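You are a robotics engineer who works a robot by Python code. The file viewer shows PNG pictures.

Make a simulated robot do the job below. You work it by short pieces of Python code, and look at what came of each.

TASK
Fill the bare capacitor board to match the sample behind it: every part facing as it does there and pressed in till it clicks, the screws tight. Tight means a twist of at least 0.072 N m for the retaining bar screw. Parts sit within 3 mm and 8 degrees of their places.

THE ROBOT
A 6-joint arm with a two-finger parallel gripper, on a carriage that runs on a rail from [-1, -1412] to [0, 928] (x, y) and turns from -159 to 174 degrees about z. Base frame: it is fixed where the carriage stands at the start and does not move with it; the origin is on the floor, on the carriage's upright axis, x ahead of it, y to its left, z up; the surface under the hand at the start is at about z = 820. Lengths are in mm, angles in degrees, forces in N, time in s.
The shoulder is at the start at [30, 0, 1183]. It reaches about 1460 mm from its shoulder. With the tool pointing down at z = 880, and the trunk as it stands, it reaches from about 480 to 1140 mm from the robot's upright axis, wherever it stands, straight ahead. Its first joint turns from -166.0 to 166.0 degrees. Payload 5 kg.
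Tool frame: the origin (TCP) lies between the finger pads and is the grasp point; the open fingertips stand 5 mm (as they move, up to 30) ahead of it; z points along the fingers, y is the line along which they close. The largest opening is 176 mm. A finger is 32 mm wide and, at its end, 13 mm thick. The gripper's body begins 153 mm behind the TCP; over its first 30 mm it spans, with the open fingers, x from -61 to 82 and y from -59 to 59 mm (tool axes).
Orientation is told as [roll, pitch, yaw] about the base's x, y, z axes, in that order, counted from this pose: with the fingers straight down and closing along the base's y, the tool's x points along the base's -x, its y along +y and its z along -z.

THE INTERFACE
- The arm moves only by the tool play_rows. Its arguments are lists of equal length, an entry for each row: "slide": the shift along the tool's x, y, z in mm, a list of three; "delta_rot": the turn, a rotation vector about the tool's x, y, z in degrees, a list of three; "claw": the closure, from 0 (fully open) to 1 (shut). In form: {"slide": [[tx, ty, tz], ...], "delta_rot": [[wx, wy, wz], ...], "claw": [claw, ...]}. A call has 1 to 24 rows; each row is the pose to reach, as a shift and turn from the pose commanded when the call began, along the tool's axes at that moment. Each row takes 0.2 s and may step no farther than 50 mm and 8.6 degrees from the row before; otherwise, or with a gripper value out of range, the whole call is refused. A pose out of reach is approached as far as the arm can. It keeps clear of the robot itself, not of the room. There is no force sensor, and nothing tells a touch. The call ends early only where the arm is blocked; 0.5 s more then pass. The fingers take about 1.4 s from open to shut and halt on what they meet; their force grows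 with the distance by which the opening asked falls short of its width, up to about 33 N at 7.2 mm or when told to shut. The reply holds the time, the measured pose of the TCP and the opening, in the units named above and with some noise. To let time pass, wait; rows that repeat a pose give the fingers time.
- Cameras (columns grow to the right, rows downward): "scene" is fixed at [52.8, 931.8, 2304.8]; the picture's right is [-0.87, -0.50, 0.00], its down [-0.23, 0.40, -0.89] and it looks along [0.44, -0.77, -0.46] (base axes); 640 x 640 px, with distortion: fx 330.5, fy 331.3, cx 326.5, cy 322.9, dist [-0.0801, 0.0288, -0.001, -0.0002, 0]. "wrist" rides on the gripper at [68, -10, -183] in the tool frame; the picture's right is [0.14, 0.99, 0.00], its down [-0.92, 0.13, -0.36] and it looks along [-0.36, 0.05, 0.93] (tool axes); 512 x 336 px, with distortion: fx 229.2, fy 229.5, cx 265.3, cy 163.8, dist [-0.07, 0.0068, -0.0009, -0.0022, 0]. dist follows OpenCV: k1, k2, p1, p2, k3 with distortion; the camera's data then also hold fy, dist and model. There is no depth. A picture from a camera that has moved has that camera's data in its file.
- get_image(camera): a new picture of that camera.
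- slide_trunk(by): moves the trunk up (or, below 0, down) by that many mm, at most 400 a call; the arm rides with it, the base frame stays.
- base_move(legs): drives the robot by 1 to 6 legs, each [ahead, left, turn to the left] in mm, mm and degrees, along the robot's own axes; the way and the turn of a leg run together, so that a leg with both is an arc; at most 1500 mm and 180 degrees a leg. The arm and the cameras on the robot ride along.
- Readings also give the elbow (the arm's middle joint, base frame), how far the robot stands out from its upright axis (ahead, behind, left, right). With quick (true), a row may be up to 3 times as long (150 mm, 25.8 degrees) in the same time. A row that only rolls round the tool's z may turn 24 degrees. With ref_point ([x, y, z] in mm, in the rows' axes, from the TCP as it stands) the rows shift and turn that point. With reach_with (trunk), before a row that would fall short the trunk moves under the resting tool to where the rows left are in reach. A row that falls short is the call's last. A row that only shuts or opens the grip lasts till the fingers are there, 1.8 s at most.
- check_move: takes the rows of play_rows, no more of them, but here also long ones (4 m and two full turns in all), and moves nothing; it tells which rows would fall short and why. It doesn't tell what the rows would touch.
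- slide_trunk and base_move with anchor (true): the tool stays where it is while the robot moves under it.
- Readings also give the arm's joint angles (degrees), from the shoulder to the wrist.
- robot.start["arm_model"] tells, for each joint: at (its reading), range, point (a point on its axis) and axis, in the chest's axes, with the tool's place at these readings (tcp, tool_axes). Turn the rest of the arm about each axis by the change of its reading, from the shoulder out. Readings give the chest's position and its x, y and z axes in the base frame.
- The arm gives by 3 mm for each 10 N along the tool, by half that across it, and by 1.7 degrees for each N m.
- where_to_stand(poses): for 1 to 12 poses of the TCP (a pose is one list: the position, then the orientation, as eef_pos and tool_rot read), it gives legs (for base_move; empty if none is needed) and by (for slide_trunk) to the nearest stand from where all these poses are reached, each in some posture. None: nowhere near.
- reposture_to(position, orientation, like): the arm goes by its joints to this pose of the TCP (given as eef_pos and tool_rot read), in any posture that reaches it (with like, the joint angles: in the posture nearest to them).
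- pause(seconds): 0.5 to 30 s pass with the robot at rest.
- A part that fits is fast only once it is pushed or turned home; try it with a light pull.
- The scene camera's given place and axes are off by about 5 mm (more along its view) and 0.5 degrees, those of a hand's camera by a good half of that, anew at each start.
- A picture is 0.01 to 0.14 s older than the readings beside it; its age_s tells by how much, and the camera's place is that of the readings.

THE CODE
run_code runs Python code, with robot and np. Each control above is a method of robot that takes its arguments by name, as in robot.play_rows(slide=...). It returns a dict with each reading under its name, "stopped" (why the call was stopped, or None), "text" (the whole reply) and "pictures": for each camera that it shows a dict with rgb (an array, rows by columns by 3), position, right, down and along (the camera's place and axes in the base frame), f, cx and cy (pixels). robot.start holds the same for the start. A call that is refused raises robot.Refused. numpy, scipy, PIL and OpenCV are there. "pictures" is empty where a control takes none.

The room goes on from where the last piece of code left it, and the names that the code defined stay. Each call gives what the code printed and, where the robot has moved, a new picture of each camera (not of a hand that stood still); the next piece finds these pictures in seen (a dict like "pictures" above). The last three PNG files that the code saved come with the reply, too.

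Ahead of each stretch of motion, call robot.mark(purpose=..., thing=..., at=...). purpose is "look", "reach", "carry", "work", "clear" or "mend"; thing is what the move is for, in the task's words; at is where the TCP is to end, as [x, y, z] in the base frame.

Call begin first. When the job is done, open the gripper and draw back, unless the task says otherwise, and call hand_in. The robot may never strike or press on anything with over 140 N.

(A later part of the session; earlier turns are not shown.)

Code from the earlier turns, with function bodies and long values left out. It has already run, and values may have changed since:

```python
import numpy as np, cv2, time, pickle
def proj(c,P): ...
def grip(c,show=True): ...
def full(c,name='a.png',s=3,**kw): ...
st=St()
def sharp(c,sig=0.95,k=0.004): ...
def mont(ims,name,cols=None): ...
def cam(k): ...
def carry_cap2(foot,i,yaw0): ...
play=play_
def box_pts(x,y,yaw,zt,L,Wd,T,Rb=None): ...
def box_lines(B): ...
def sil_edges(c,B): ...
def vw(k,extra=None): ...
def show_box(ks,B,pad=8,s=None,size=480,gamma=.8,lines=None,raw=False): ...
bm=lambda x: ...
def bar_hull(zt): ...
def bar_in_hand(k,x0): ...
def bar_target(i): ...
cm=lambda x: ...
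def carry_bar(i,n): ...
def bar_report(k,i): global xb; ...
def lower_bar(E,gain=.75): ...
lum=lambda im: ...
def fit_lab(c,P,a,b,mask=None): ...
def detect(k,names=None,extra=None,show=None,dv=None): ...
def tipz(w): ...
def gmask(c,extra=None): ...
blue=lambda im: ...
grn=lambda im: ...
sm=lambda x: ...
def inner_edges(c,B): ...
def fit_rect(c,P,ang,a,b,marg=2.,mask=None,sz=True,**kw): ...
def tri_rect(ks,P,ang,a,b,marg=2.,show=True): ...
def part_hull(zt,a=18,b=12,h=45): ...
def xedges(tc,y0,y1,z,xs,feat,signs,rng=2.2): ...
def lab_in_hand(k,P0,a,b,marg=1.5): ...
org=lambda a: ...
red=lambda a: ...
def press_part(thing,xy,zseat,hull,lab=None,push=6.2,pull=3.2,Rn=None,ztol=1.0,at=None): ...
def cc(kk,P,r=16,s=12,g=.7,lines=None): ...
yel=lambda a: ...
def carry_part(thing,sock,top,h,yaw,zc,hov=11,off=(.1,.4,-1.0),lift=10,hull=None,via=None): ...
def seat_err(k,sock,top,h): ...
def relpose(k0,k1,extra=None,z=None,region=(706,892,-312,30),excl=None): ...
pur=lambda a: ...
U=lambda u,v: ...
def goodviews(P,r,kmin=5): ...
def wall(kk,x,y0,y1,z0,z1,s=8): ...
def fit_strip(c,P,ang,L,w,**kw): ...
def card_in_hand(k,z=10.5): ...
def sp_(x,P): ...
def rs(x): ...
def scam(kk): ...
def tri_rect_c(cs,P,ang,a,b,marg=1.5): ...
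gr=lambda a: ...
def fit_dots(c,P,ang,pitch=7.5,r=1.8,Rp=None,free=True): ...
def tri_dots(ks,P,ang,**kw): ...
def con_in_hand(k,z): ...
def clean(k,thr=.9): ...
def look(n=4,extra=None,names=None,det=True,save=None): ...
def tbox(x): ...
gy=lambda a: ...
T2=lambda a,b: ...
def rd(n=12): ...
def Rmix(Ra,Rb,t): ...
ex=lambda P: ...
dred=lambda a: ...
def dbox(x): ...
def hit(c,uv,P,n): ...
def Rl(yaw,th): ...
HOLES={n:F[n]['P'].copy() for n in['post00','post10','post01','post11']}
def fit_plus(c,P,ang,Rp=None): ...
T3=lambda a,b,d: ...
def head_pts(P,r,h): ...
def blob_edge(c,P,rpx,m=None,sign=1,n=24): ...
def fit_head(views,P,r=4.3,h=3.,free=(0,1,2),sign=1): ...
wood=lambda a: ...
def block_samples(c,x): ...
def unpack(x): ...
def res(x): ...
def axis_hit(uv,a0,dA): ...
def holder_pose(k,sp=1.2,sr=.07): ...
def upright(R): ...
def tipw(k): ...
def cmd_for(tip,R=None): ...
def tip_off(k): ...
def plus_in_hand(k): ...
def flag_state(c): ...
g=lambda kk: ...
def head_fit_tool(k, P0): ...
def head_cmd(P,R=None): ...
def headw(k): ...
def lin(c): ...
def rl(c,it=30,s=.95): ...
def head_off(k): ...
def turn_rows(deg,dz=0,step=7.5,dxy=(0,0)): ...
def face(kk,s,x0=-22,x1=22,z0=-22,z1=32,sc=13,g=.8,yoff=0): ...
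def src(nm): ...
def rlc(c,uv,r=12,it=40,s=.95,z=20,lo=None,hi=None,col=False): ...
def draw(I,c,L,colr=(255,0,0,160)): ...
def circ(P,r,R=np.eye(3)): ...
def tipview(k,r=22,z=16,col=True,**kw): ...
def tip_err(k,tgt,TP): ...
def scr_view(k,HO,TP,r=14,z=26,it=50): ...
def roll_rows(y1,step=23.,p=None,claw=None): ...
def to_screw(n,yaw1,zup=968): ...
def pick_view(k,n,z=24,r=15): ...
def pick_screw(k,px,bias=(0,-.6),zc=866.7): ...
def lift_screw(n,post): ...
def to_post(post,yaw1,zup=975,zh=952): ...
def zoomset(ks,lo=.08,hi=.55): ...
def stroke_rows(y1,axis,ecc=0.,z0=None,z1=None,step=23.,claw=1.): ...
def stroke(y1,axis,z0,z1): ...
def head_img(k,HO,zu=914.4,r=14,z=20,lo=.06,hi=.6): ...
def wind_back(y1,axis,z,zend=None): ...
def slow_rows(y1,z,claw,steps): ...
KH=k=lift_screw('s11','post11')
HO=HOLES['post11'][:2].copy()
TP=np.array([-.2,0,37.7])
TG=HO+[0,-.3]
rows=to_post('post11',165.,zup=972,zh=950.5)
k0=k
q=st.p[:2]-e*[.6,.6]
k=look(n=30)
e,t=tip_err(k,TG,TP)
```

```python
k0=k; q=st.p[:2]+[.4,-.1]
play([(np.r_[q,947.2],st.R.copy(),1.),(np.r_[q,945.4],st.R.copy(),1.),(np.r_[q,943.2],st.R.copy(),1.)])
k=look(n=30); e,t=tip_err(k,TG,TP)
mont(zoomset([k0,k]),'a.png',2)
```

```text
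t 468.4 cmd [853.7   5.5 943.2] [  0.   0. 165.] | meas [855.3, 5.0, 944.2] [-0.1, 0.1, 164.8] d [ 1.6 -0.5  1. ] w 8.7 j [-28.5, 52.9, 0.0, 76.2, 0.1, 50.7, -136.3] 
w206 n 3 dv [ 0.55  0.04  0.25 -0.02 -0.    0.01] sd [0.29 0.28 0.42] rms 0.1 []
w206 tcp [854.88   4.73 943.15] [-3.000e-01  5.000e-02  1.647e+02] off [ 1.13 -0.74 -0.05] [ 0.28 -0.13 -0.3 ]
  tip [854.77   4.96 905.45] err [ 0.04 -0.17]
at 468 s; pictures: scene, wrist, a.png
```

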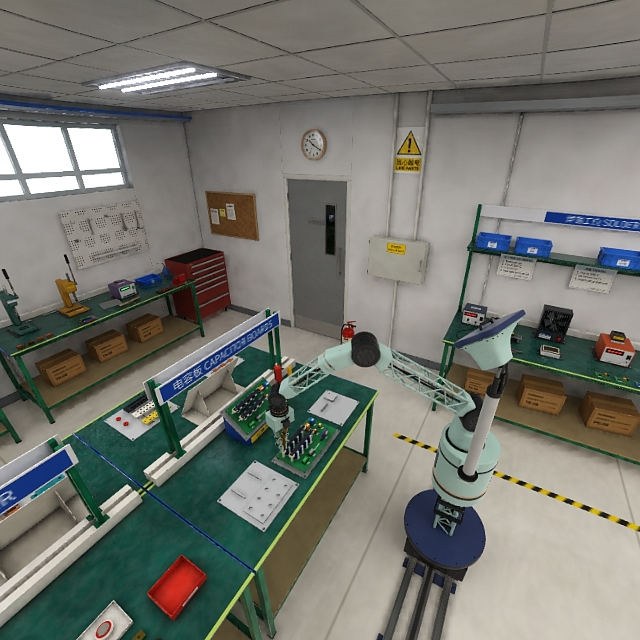

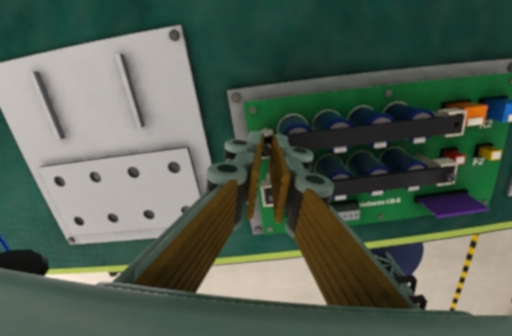

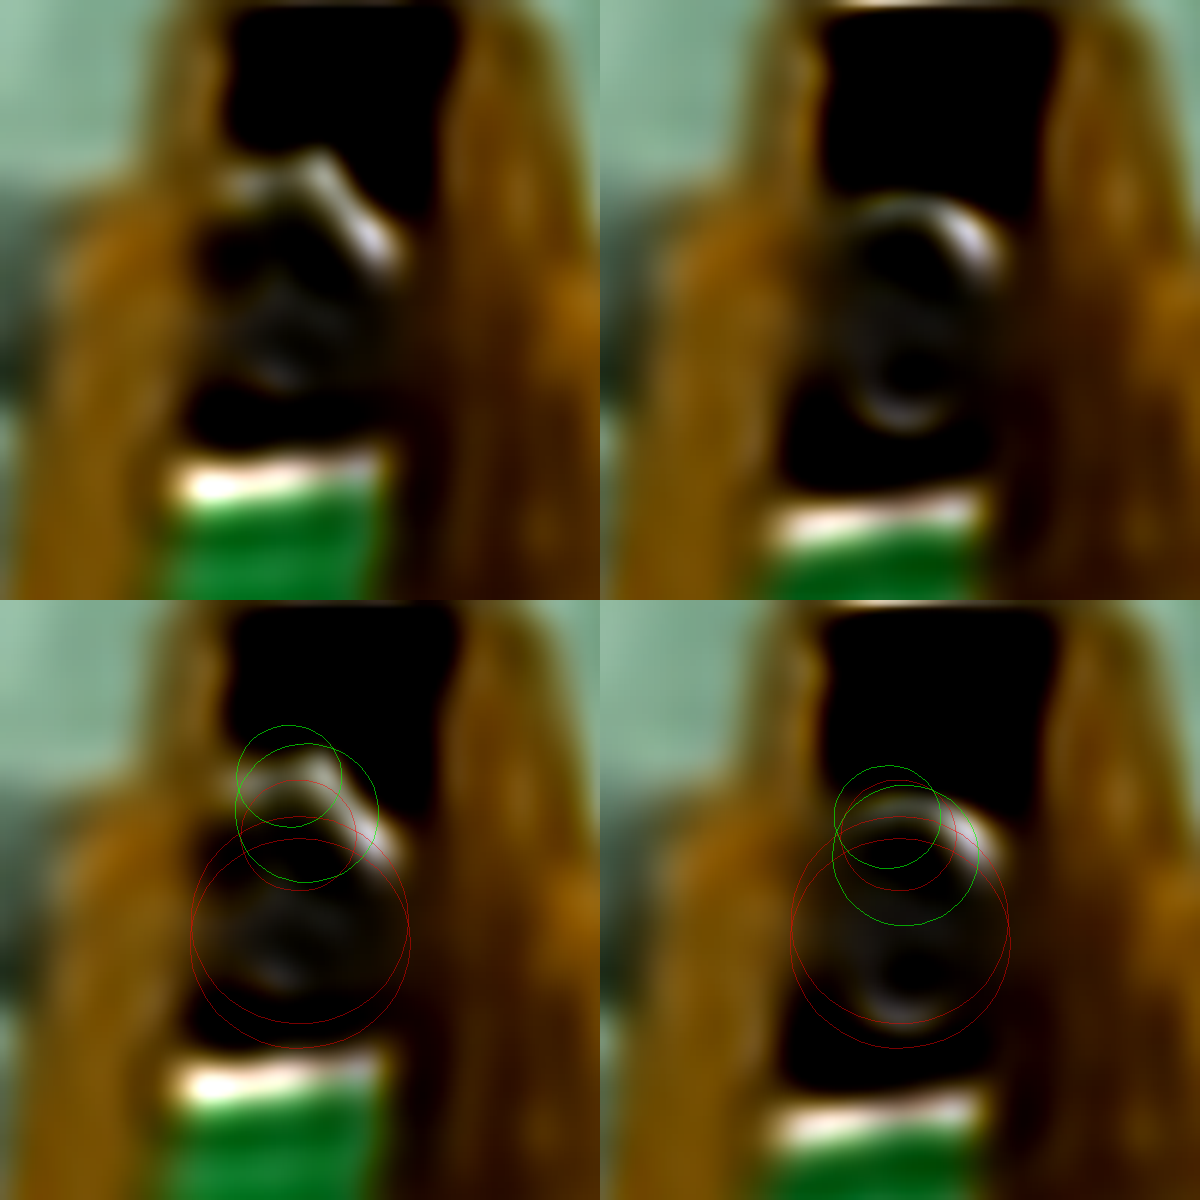

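```python
k0=k; q=st.p[:2]+[-.1,.35]
play([(np.r_[q,941.6],st.R.copy(),1.),(np.r_[q,939.8],st.R.copy(),1.),(np.r_[q,938.2],st.R.copy(),1.)])
k=look(n=30); e,t=tip_err(k,TG,TP)
mont(zoomset([k0,k]),'a.png',2)
```

```text
t 469.1 cmd [853.6   5.8 938.2] [  0.   0. 165.] | meas [854.2, 6.4, 937.8] [-0.3, 0.1, 164.8] d [ 0.6  0.6 -0.4] w 8.7 j [-28.6, 53.2, 0.0, 76.4, 0.2, 50.2, -136.3] 
w207 n 3 dv [ 0.06  0.2  -0.27  0.03 -0.01 -0.02] sd [0.28 0.27 0.42] rms 0.13 []
w207 tcp [854.21   5.24 937.81] [-3.2000e-01  6.0000e-02  1.6471e+02] off [ 0.56 -0.58 -0.39] [ 0.29 -0.15 -0.29]
  tip [854.11   5.48 900.11] err [-0.62  0.35]
at 469 s; pictures: scene, wrist, a.png
```

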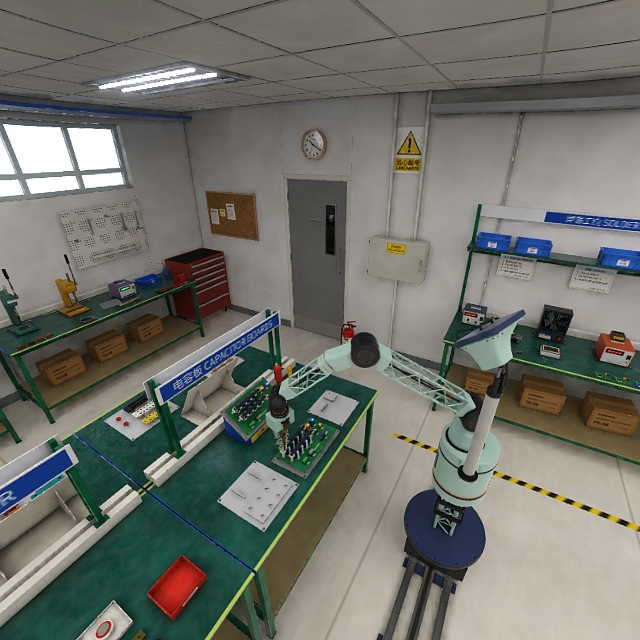

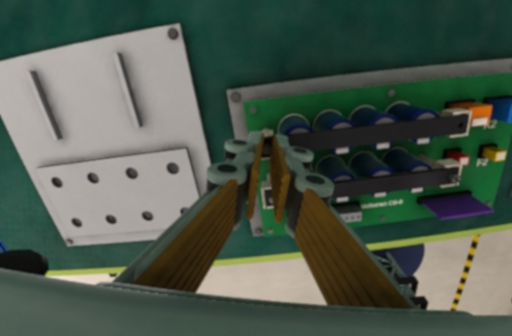

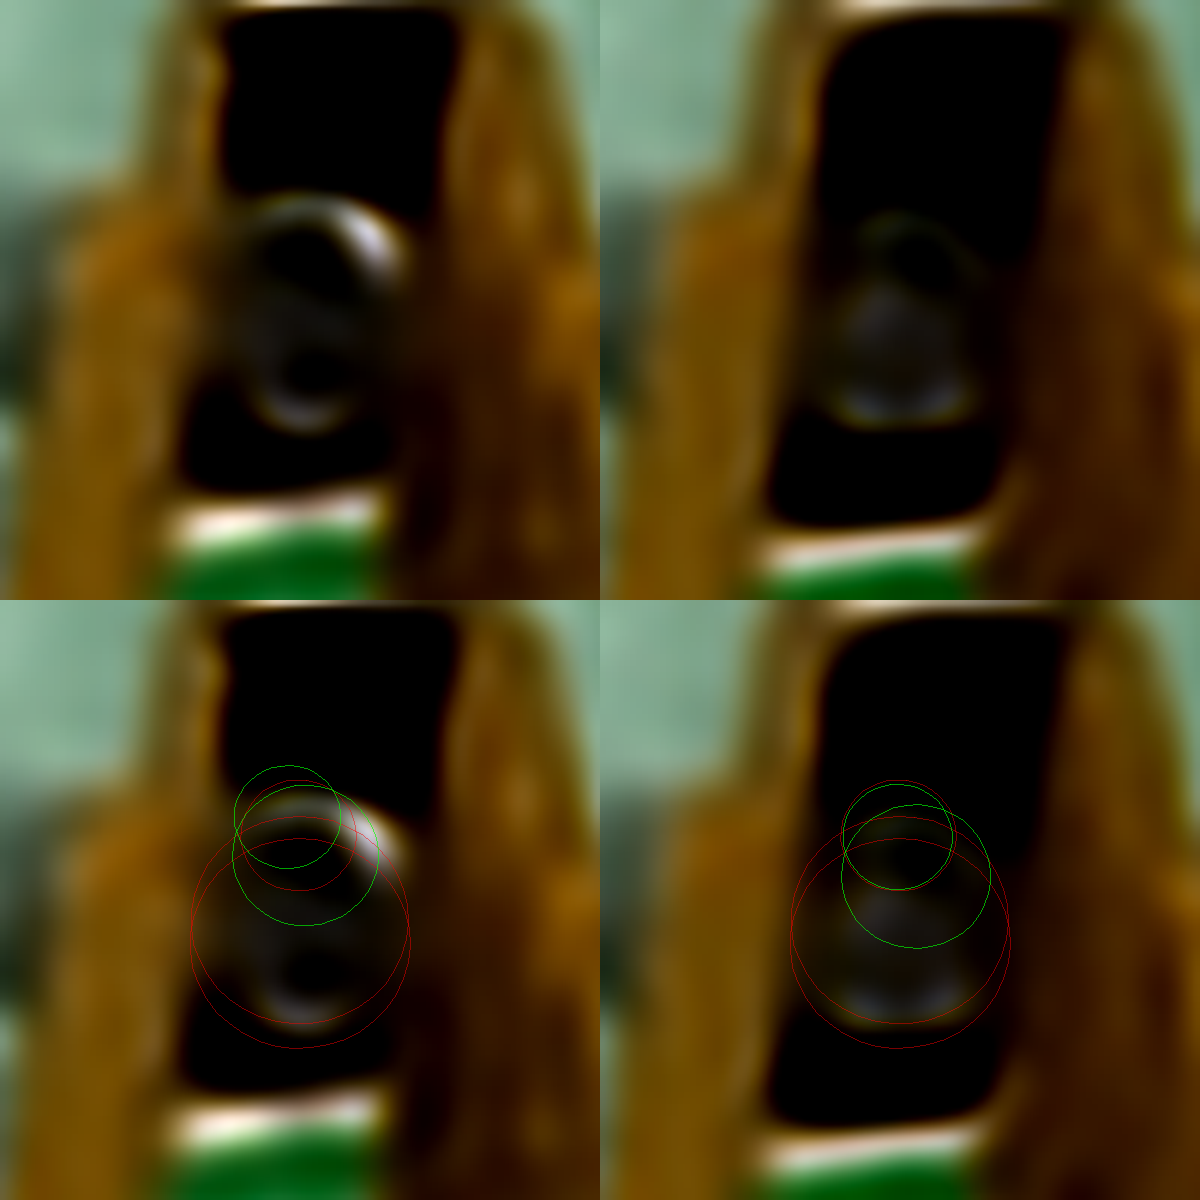

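```python
robot.mark(purpose='work',thing='retaining bar screw',at=[854.7,5.4,937])
AX=HO+[-.7,.3]
rows=stroke_rows(-139.,AX,ecc=.4,z0=937.6,z1=936.4,step=23.9)
play(rows,quick=True); st.yaw=-139.
k=look(n=20); ims=head_img(k,HO)
robot.mark(purpose='clear',thing='retaining bar screw',at=[854,5.7,965])
grip(.905); k=look(n=30); ims+=head_img(k,HO); mont(ims,'a.png',2)
```

```text
t 473.1 cmd [853.7   5.5 936.4] [   0.    0. -139.] | meas [855.1, 4.6, 936.6] [-0.4, 0.1, -139.2] d [ 1.4 -0.9  0.2] w 8.7 j [-28.4, 53.3, 0.0, 76.2, 0.5, 50.4, 167.3] 
w208 n 4 dv [ 0.89  0.34 -0.56  0.01 -0.05 -0.  ] sd [0.27 0.28 0.42] rms 0.23 []
w208 tcp [854.79   5.11 936.31] [-4.3000e-01  1.0000e-01 -1.3926e+02] off [ 1.06 -0.36 -0.09] [ 0.39  0.21 -0.26]
t 473.6 cmd [853.7   5.5 936.4] [   0.    0. -139.] | meas [854.3, 4.5, 937.0] [0.1, 0.0, -139.2] d [ 0.6 -1.   0.6] w 16.6 j [-28.6, 53.3, 0.0, 76.2, -0.1, 50.5, 167.9] 
w209 n 4 dv [ 0.06  0.1  -0.1   0.   -0.01 -0.01] sd [0.27 0.27 0.41] rms 0.16 []
w209 tcp [855.16   4.43 936.62] [ 4.0000e-02  0.0000e+00 -1.3936e+02] off [ 1.43 -1.04  0.22] [-0.03 -0.03 -0.36]
at 474 s; pictures: scene, wrist, a.png
```

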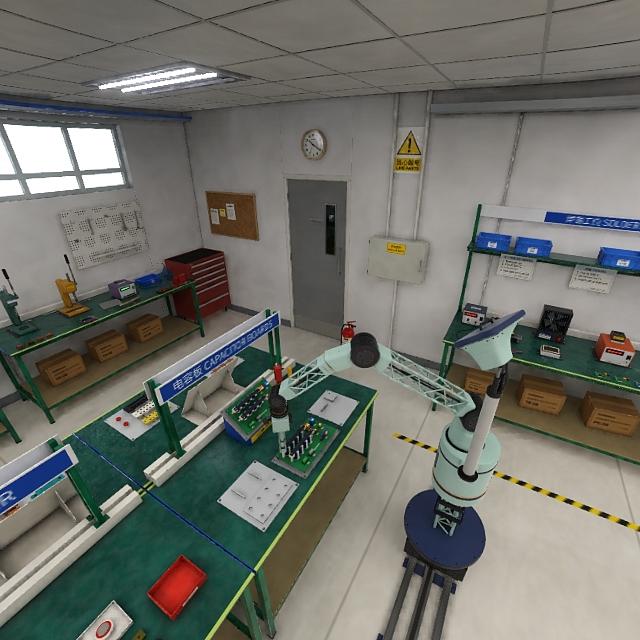

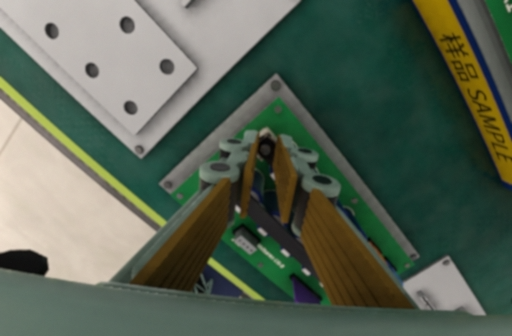

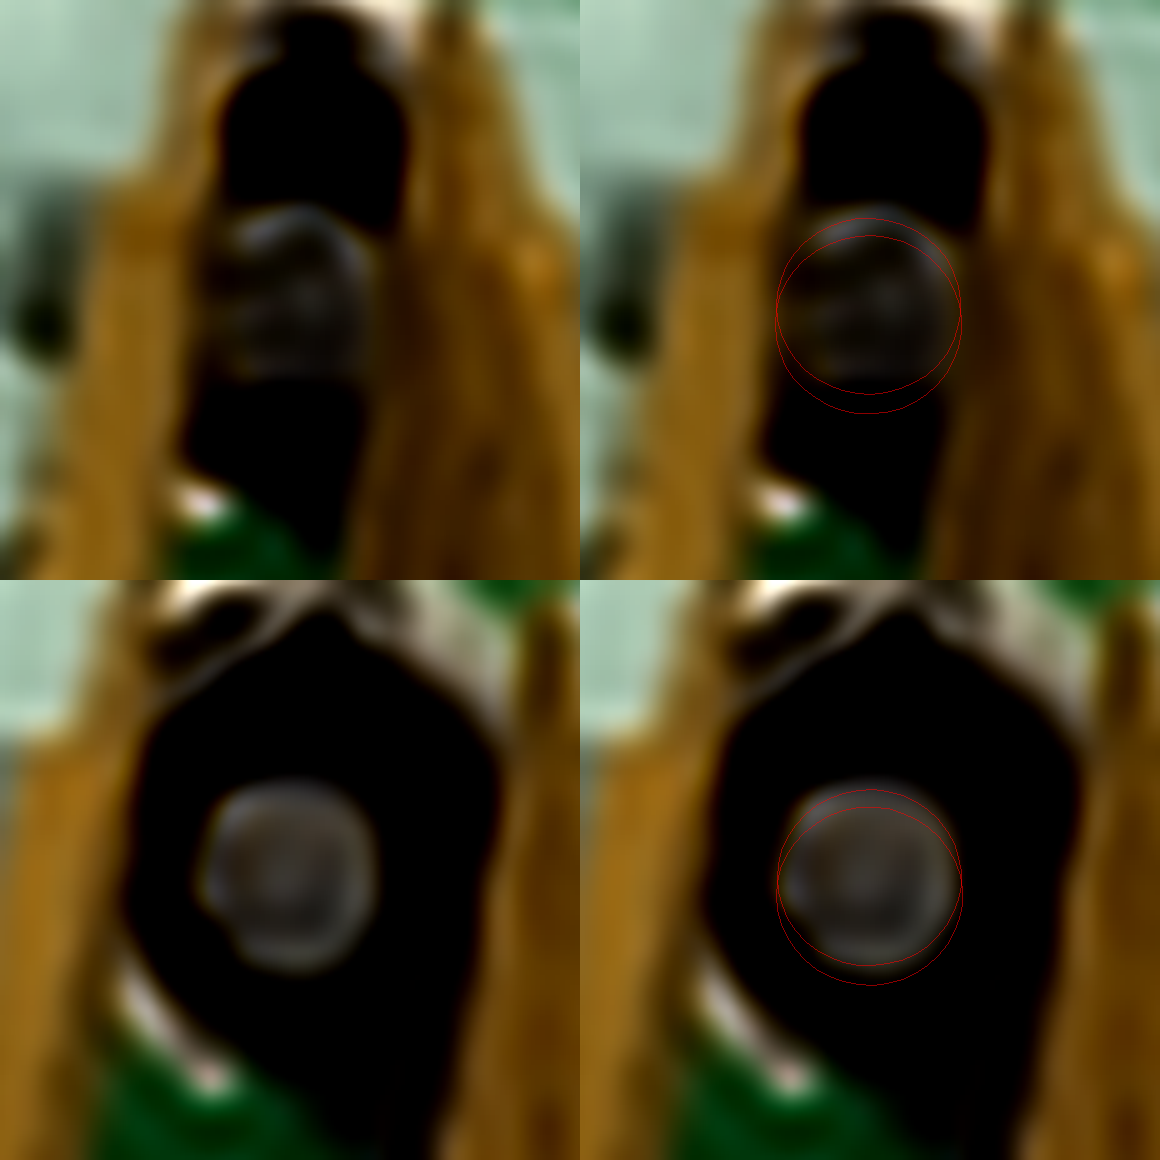

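```python
rows=to_screw('s10',15.,zup=966)
print(min(p[2] for p,R,c in rows if p[1]>-330 and np.linalg.norm(p[:2]-HO)>15))
play(rows); st.yaw=15.
k=look(n=20); ims=pick_view(k,'s10'); mont(ims,'a.png')
```

```text
24 rows
960.2544255383358
t 478.8 cmd [ 903.9 -576.3  880. ] [ 0.  0. 15.] | meas [904.4, -576.5, 879.2] [0.5, 0.2, 14.8] d [ 0.5 -0.2 -0.8] w 16.6 j [8.7, 52.8, 0.0, 86.4, 0.4, 41.2, -24.0] 
w210 n 2 dv [-0.33 -0.22 -0.38 -0.02  0.01  0.01] sd [0.35 0.48 0.43] rms 0.18 []
w210 tcp [ 903.61 -576.65  879.57] [ 0.24  0.18 14.91] off [-0.25 -0.35 -0.43] [ 0.18  0.23 -0.09]
org (np.float64(248.5), np.float64(131.5), 24)
at 479 s; pictures: scene, wrist, a.png
```

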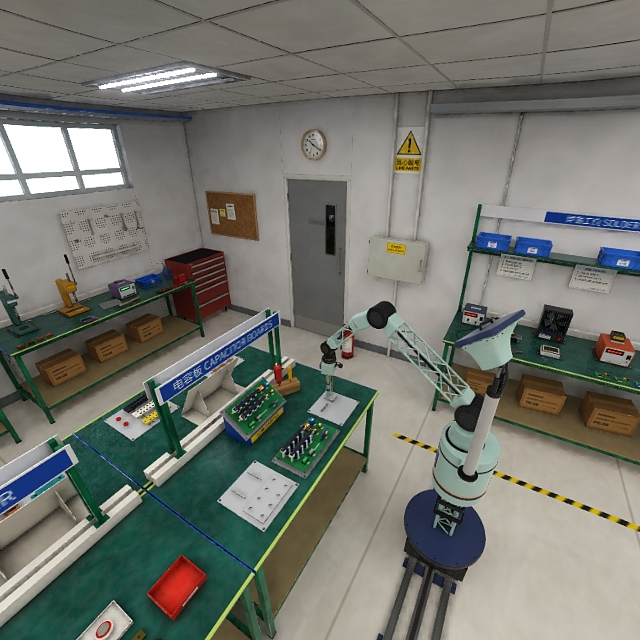

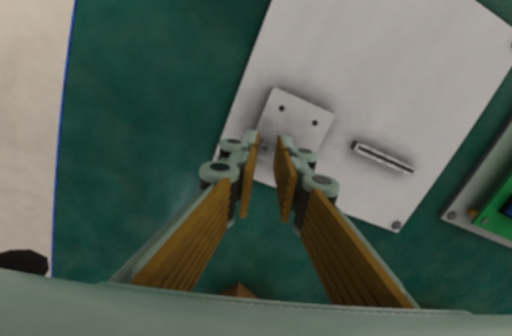

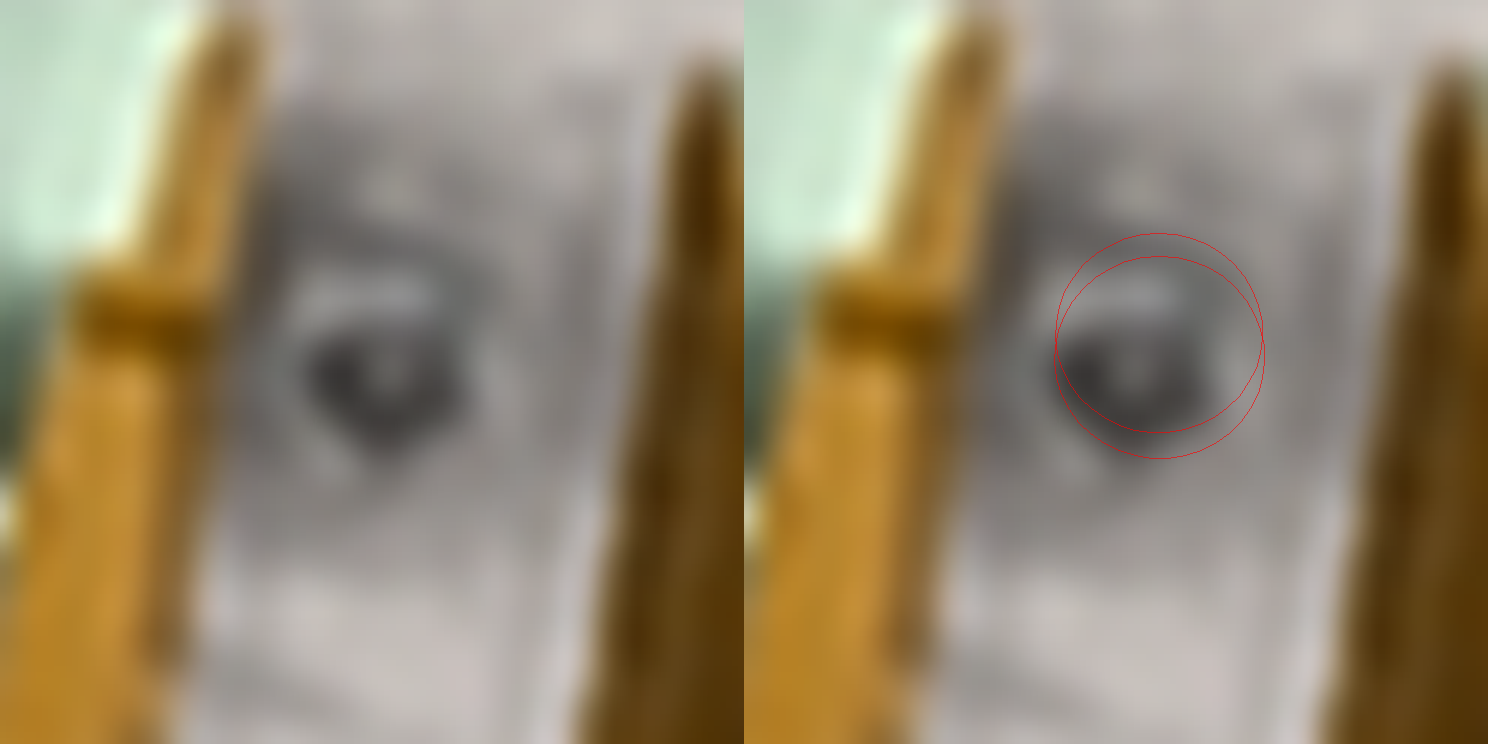

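```python
KG=k=pick_screw(k,(390,374),bias=(0,0)); tipview(k).save('b.png')
if 8.0<st.r['grip_width']<9.4: KH=k=lift_screw('s10','post10')
```

```text
screw [ 904.64 -577.37  846.  ] tool [-0.92 -1.09 33.56]
t 484.9 cmd [ 904.8 -576.9  866.7] [ 0.  0. 15.] | meas [904.1, -576.5, 868.6] [0.1, 0.0, 14.8] d [-0.7  0.4  1.9] w 8.8 j [8.6, 53.5, 0.0, 86.5, 0.0, 40.0, -23.5] 
w211 n 2 dv [-0.02  0.08 -0.06 -0.    0.   -0.  ] sd [0.35 0.49 0.42] rms 0.14 []
w211 tcp [ 904.04 -577.14  867.74] [ 0.05  0.02 14.74] off [-0.75 -0.19  1.04] [ 0.04  0.03 -0.26]
t 486.6 cmd [ 898.8 -560.9  912. ] [ 0.  0. 25.] | meas [898.7, -561.0, 911.8] [0.1, 0.2, 25.0] d [-0.1 -0.1 -0.2] w 8.8 j [7.7, 50.4, 0.0, 87.5, 0.0, 42.4, -32.7] 
w212 n 5 dv [-0.24 -0.43 -0.12 -0.02  0.02 -0.02] sd [0.27 0.33 0.35] rms 0.14 []
w212 tcp [ 898.67 -561.76  910.95] [ 0.08  0.07 24.96] off [-0.12 -0.82 -1.05] [ 0.05  0.1  -0.04]
at 487 s; pictures: scene, wrist, b.png, a.png
```

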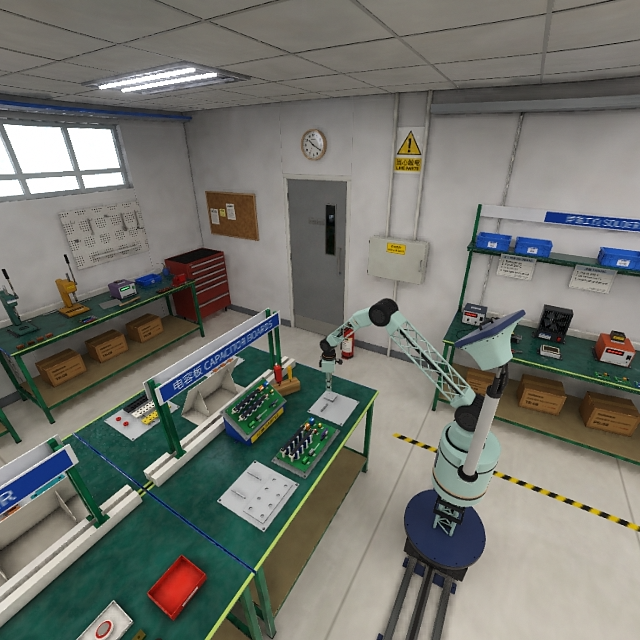

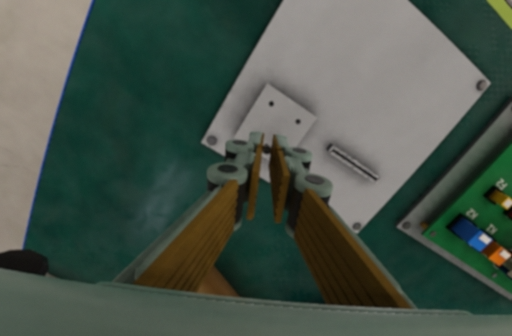

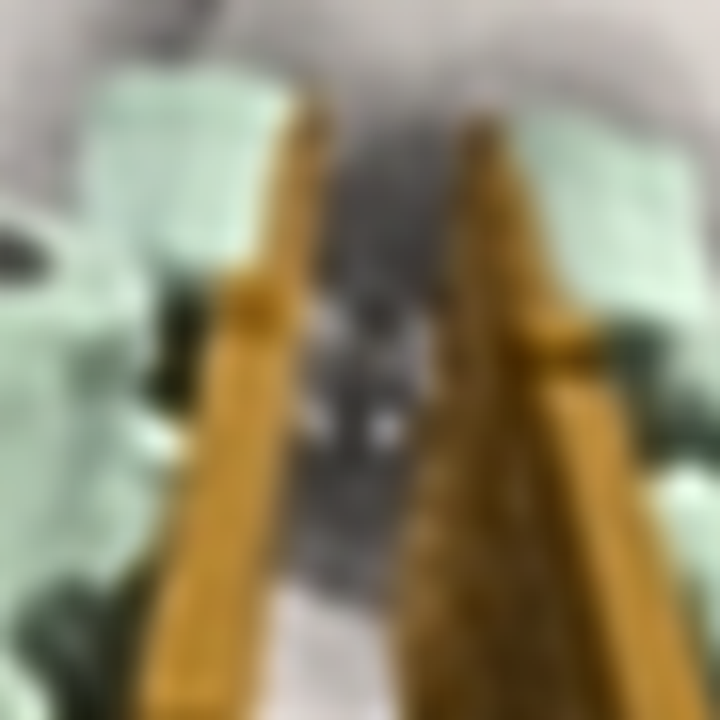

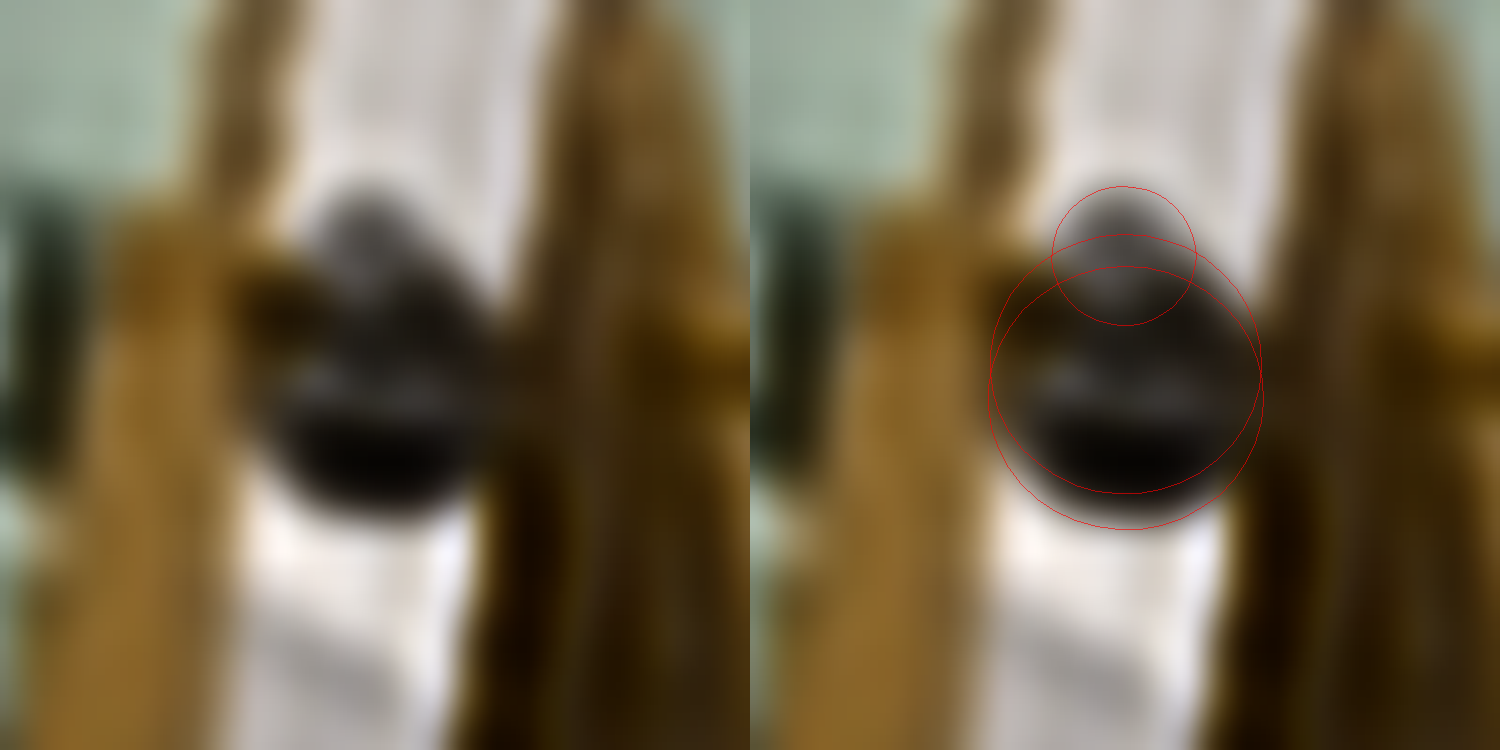

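```python
HO=HOLES['post10'][:2].copy(); TP=np.array([0,-.15,37.7]); TG=HO+[0,-.3]
rows=to_post('post10',168.,zup=968,zh=950.2); rows=[(p+np.r_[-.8,.4,0]*min(1,i/5),R,c) for i,(p,R,c) in enumerate(rows)]
play(rows); st.yaw=168.
k=look(n=40); e,t=tip_err(k,TG,TP); full(sharp(cam(k),.9,.02),'a.png'); mont(zoomset([KH,k]),'b.png',2)
```

```text
22 rows; lowest tip over the board 923.1578486700512
t 491.5 cmd [ 853.7 -186.1  950.2] [  0.   0. 168.] | meas [855.7, -185.6, 951.4] [-0.3, -0.3, 167.7] d [2.  0.5 1.2] w 8.8 j [-17.3, 47.2, 0.0, 88.8, 0.6, 44.1, -150.9] 
w213 n 4 dv [ 0.21  0.71  0.12  0.03 -0.02 -0.04] sd [0.23 0.29 0.33] rms 0.17 []
w213 tcp [ 854.94 -185.95  950.78] [ -0.35  -0.32 167.6 ] off [1.21 0.16 0.58] [ 0.41  0.24 -0.4 ]
  tip [ 854.82 -185.53  913.08] err [0.29 1.28]
at 491 s; pictures: scene, wrist, a.png, b.png
```

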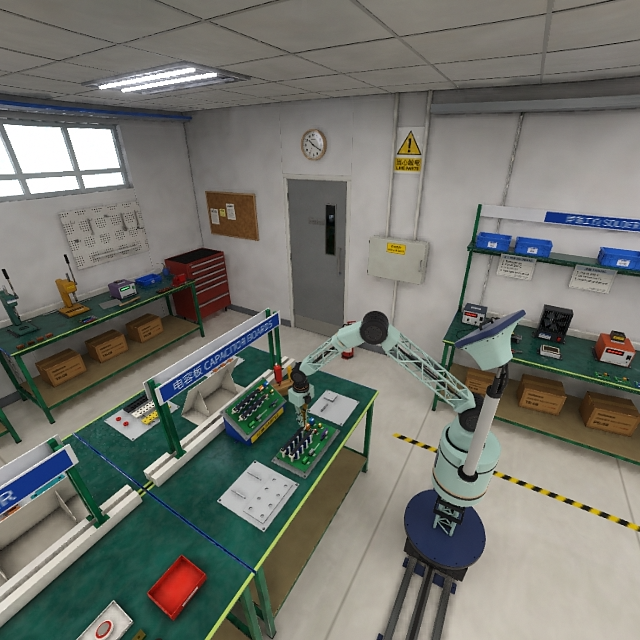

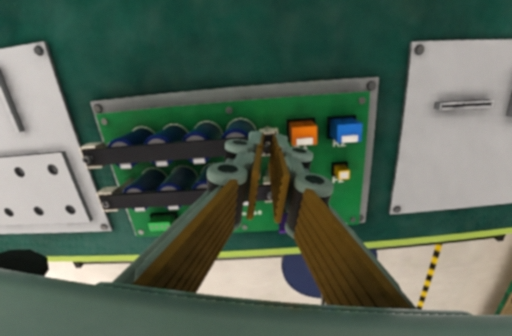

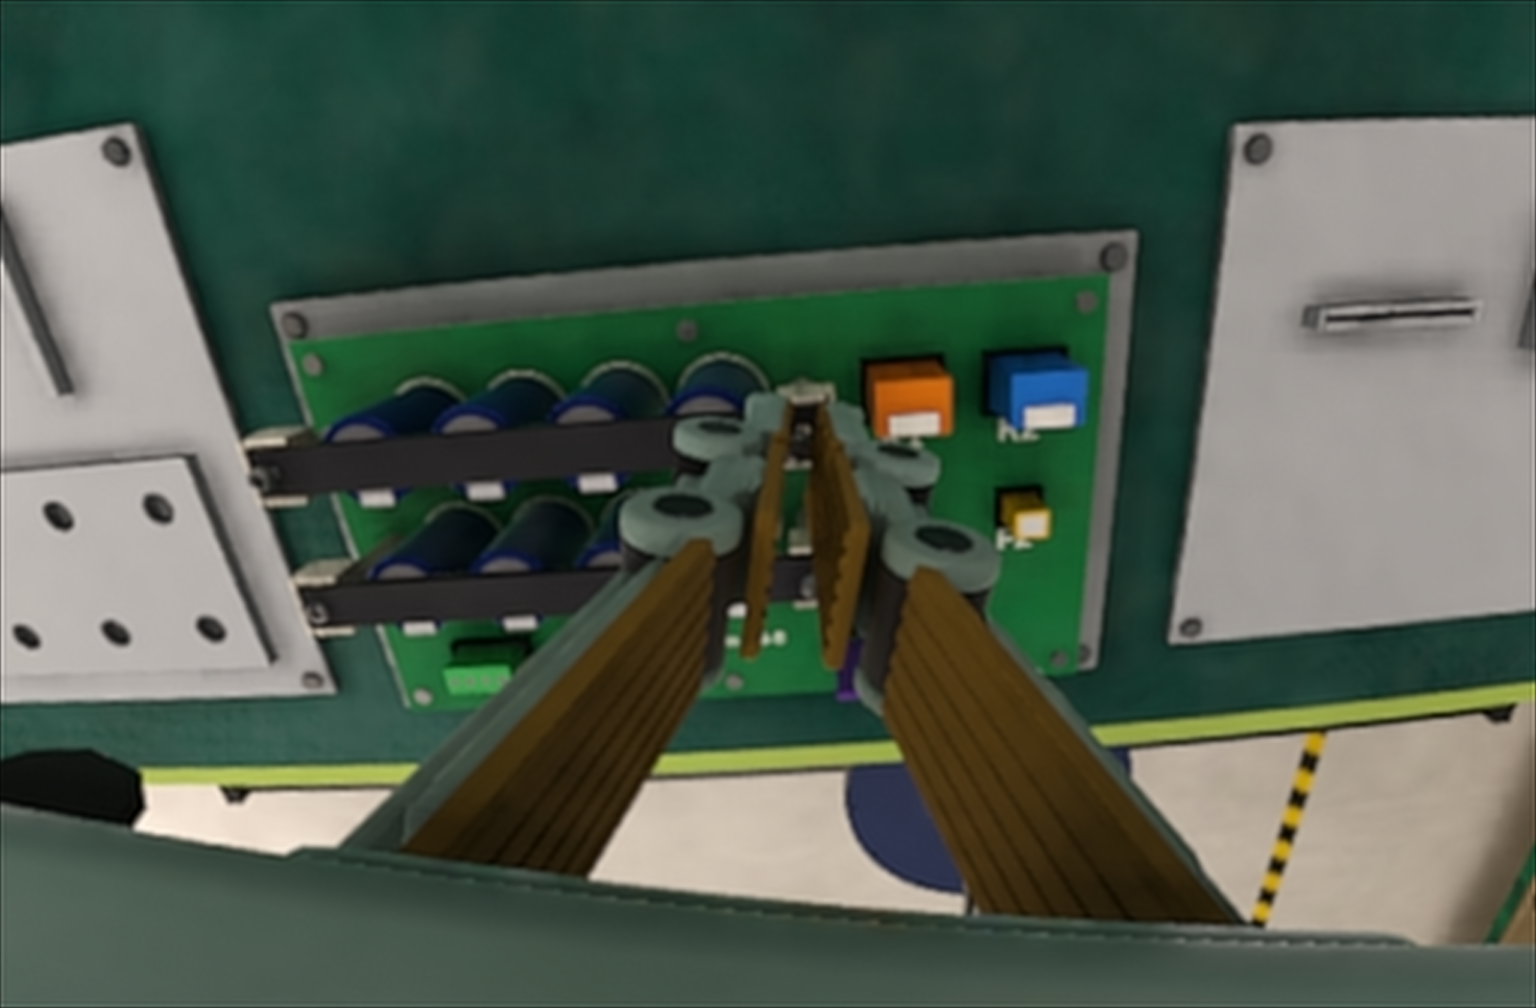

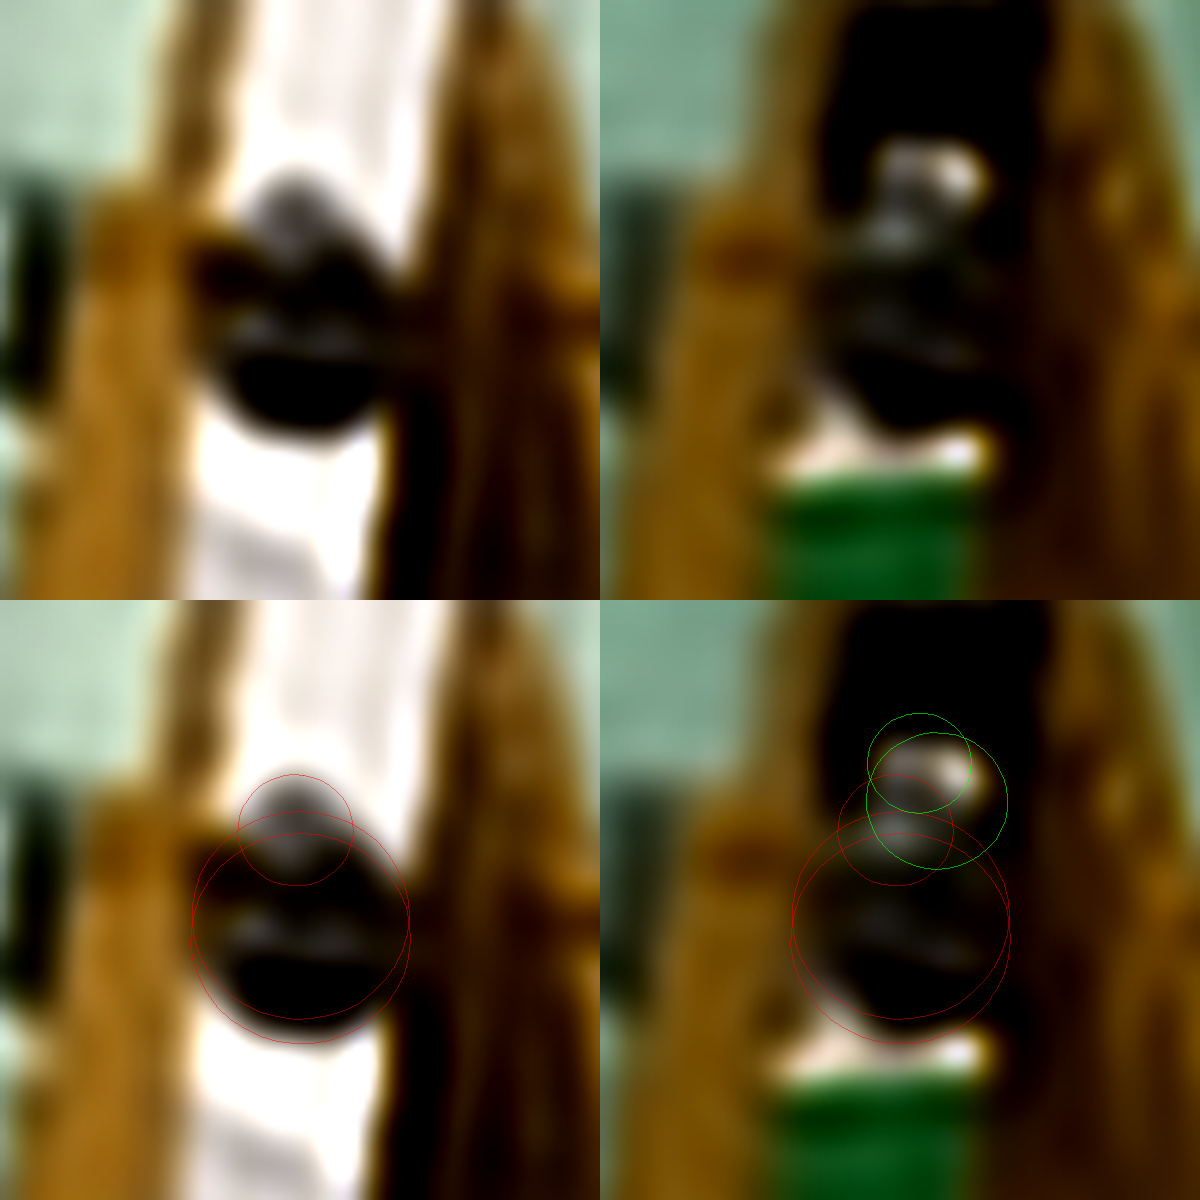

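```python
def side(k,post,zu,r=9,z=28,lo=.08,hi=.6,h=2.8):
    c=cam(k); H0=HOLES[post][:2]; I=rlc(c,proj(c,np.r_[H0,911]),r=r,z=z,col=True,it=80,lo=lo,hi=hi); I1=I.copy(); I1.org=I.org
    draw(I1,c,[circ(np.r_[H0,zu],4.3),circ(np.r_[H0,zu+h],4.3)],(255,0,0,150)); return [I,I1]
KO=k; k0=k; q=st.p[:2]-e*[.5,.7]
play([(np.r_[q,949.2],st.R.copy(),1.),(np.r_[q,947.8],st.R.copy(),1.)])
k=look(n=40); e,t=tip_err(k,TG,TP)
mont(zoomset([k0,k]),'a.png',2)
mont(side(KO,'post01',908.3)+side(KO,'post11',912.7)+side(k,'post01',908.3)+side(k,'post11',912.7),'b.png',2)
```

```text
t 492.4 cmd [ 853.6 -187.   947.8] [  0.   0. 168.] | meas [855.6, -187.2, 948.8] [0.0, 0.0, 167.6] d [ 2.  -0.2  1. ] w 8.8 j [-17.3, 47.3, 0.0, 89.1, 0.0, 43.7, -150.4] 
w214 n 4 dv [-0.8  -0.51  0.28 -0.02  0.02 -0.  ] sd [0.23 0.29 0.32] rms 0.09 []
w214 tcp [ 855.63 -187.61  948.03] [-1.0000e-01  1.0000e-02  1.6756e+02] off [ 2.05 -0.61  0.23] [ 0.1  -0.03 -0.44]
  tip [ 855.69 -187.4   910.33] err [ 1.16 -0.59]
at 492 s; pictures: scene, wrist, a.png
```

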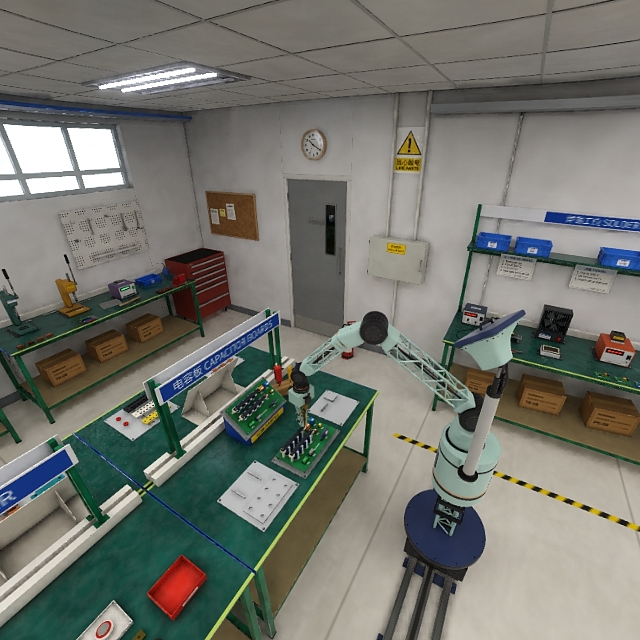

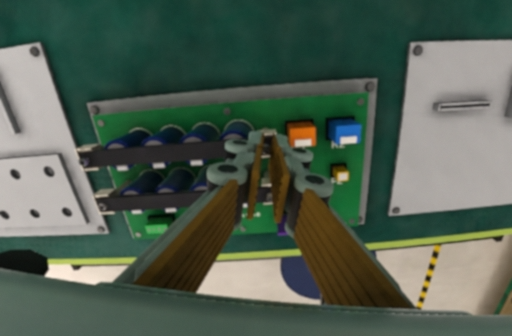

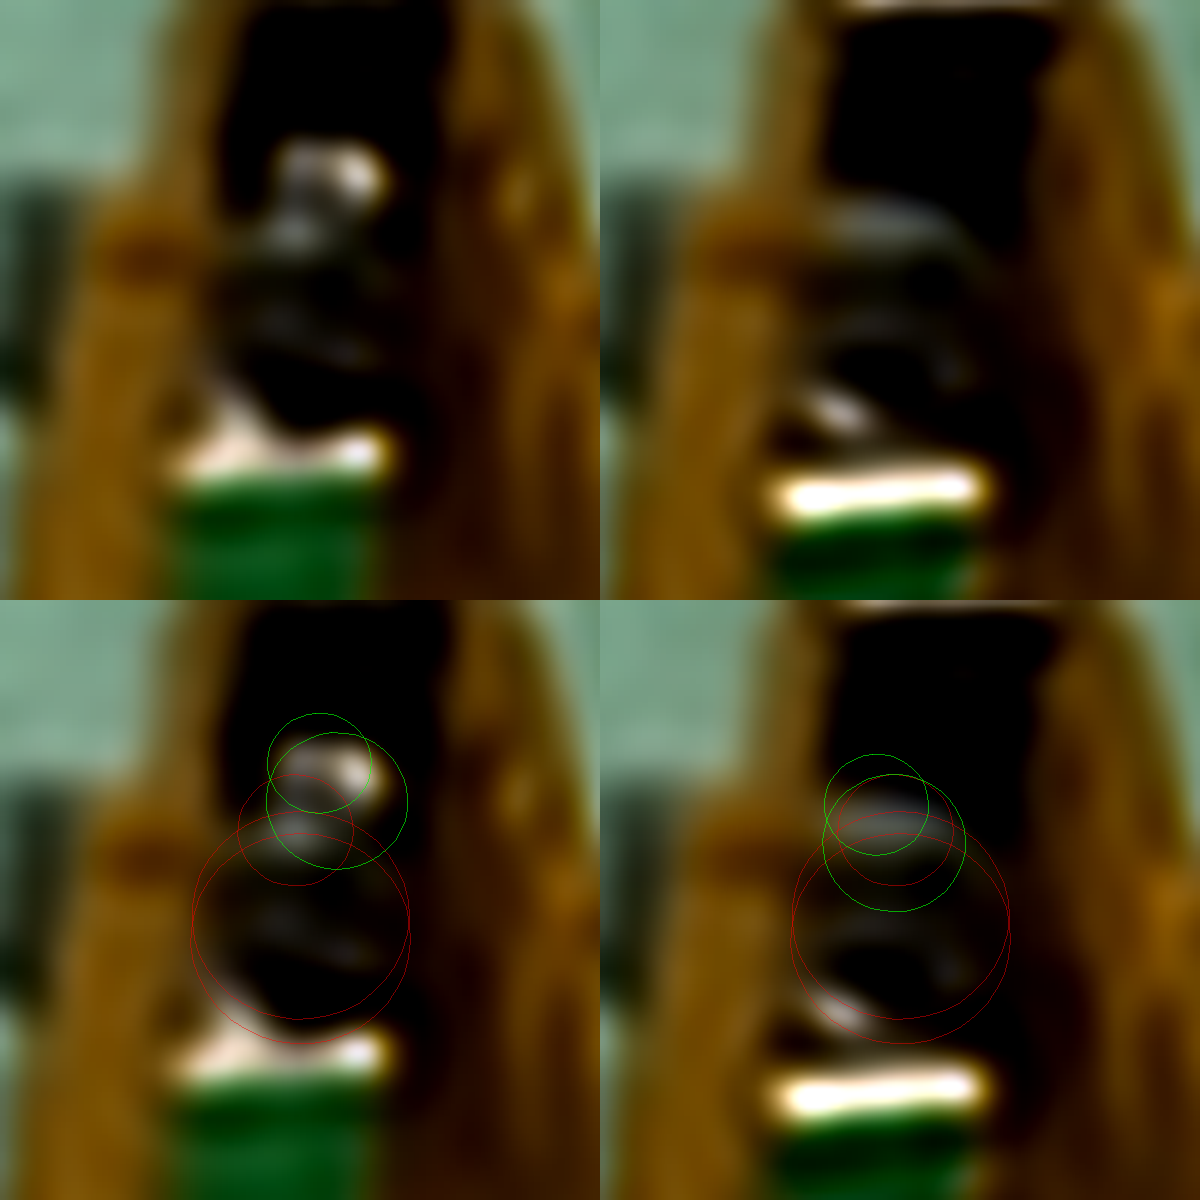

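```python
KO2=k; k0=k; q=st.p[:2]+[-.65,.15]
play([(np.r_[q,947.4],st.R.copy(),1.),(np.r_[q,946.5],st.R.copy(),1.)])
k=look(n=30); e,t=tip_err(k,TG,TP)
mont(zoomset([k0,k]),'a.png',2)
A=[side(kk,p_,z_,z=22) for kk in (KO,KO2) for p_,z_ in (('post01',908.3),('post11',912.7))]
mont([a for a,b in A]+[b for a,b in A],'b.png',4)
```

```text
t 493.1 cmd [ 852.9 -186.9  946.5] [  0.   0. 168.] | meas [854.9, -187.9, 947.0] [0.0, 0.0, 167.6] d [ 2.  -1.   0.5] w 8.8 j [-17.3, 47.3, 0.0, 89.3, 0.0, 43.4, -150.4] 
w215 n 4 dv [ 0.03  0.14 -0.3  -0.   -0.01 -0.03] sd [0.23 0.29 0.32] rms 0.11 []
w215 tcp [ 854.48 -188.59  946.63] [-1.2000e-01 -3.0000e-02  1.6756e+02] off [ 1.54 -1.73  0.13] [ 0.12  0.   -0.44]
  tip [ 854.51 -188.37  908.93] err [-0.02 -1.55]
at 493 s; pictures: scene, wrist, a.png, b.png
```

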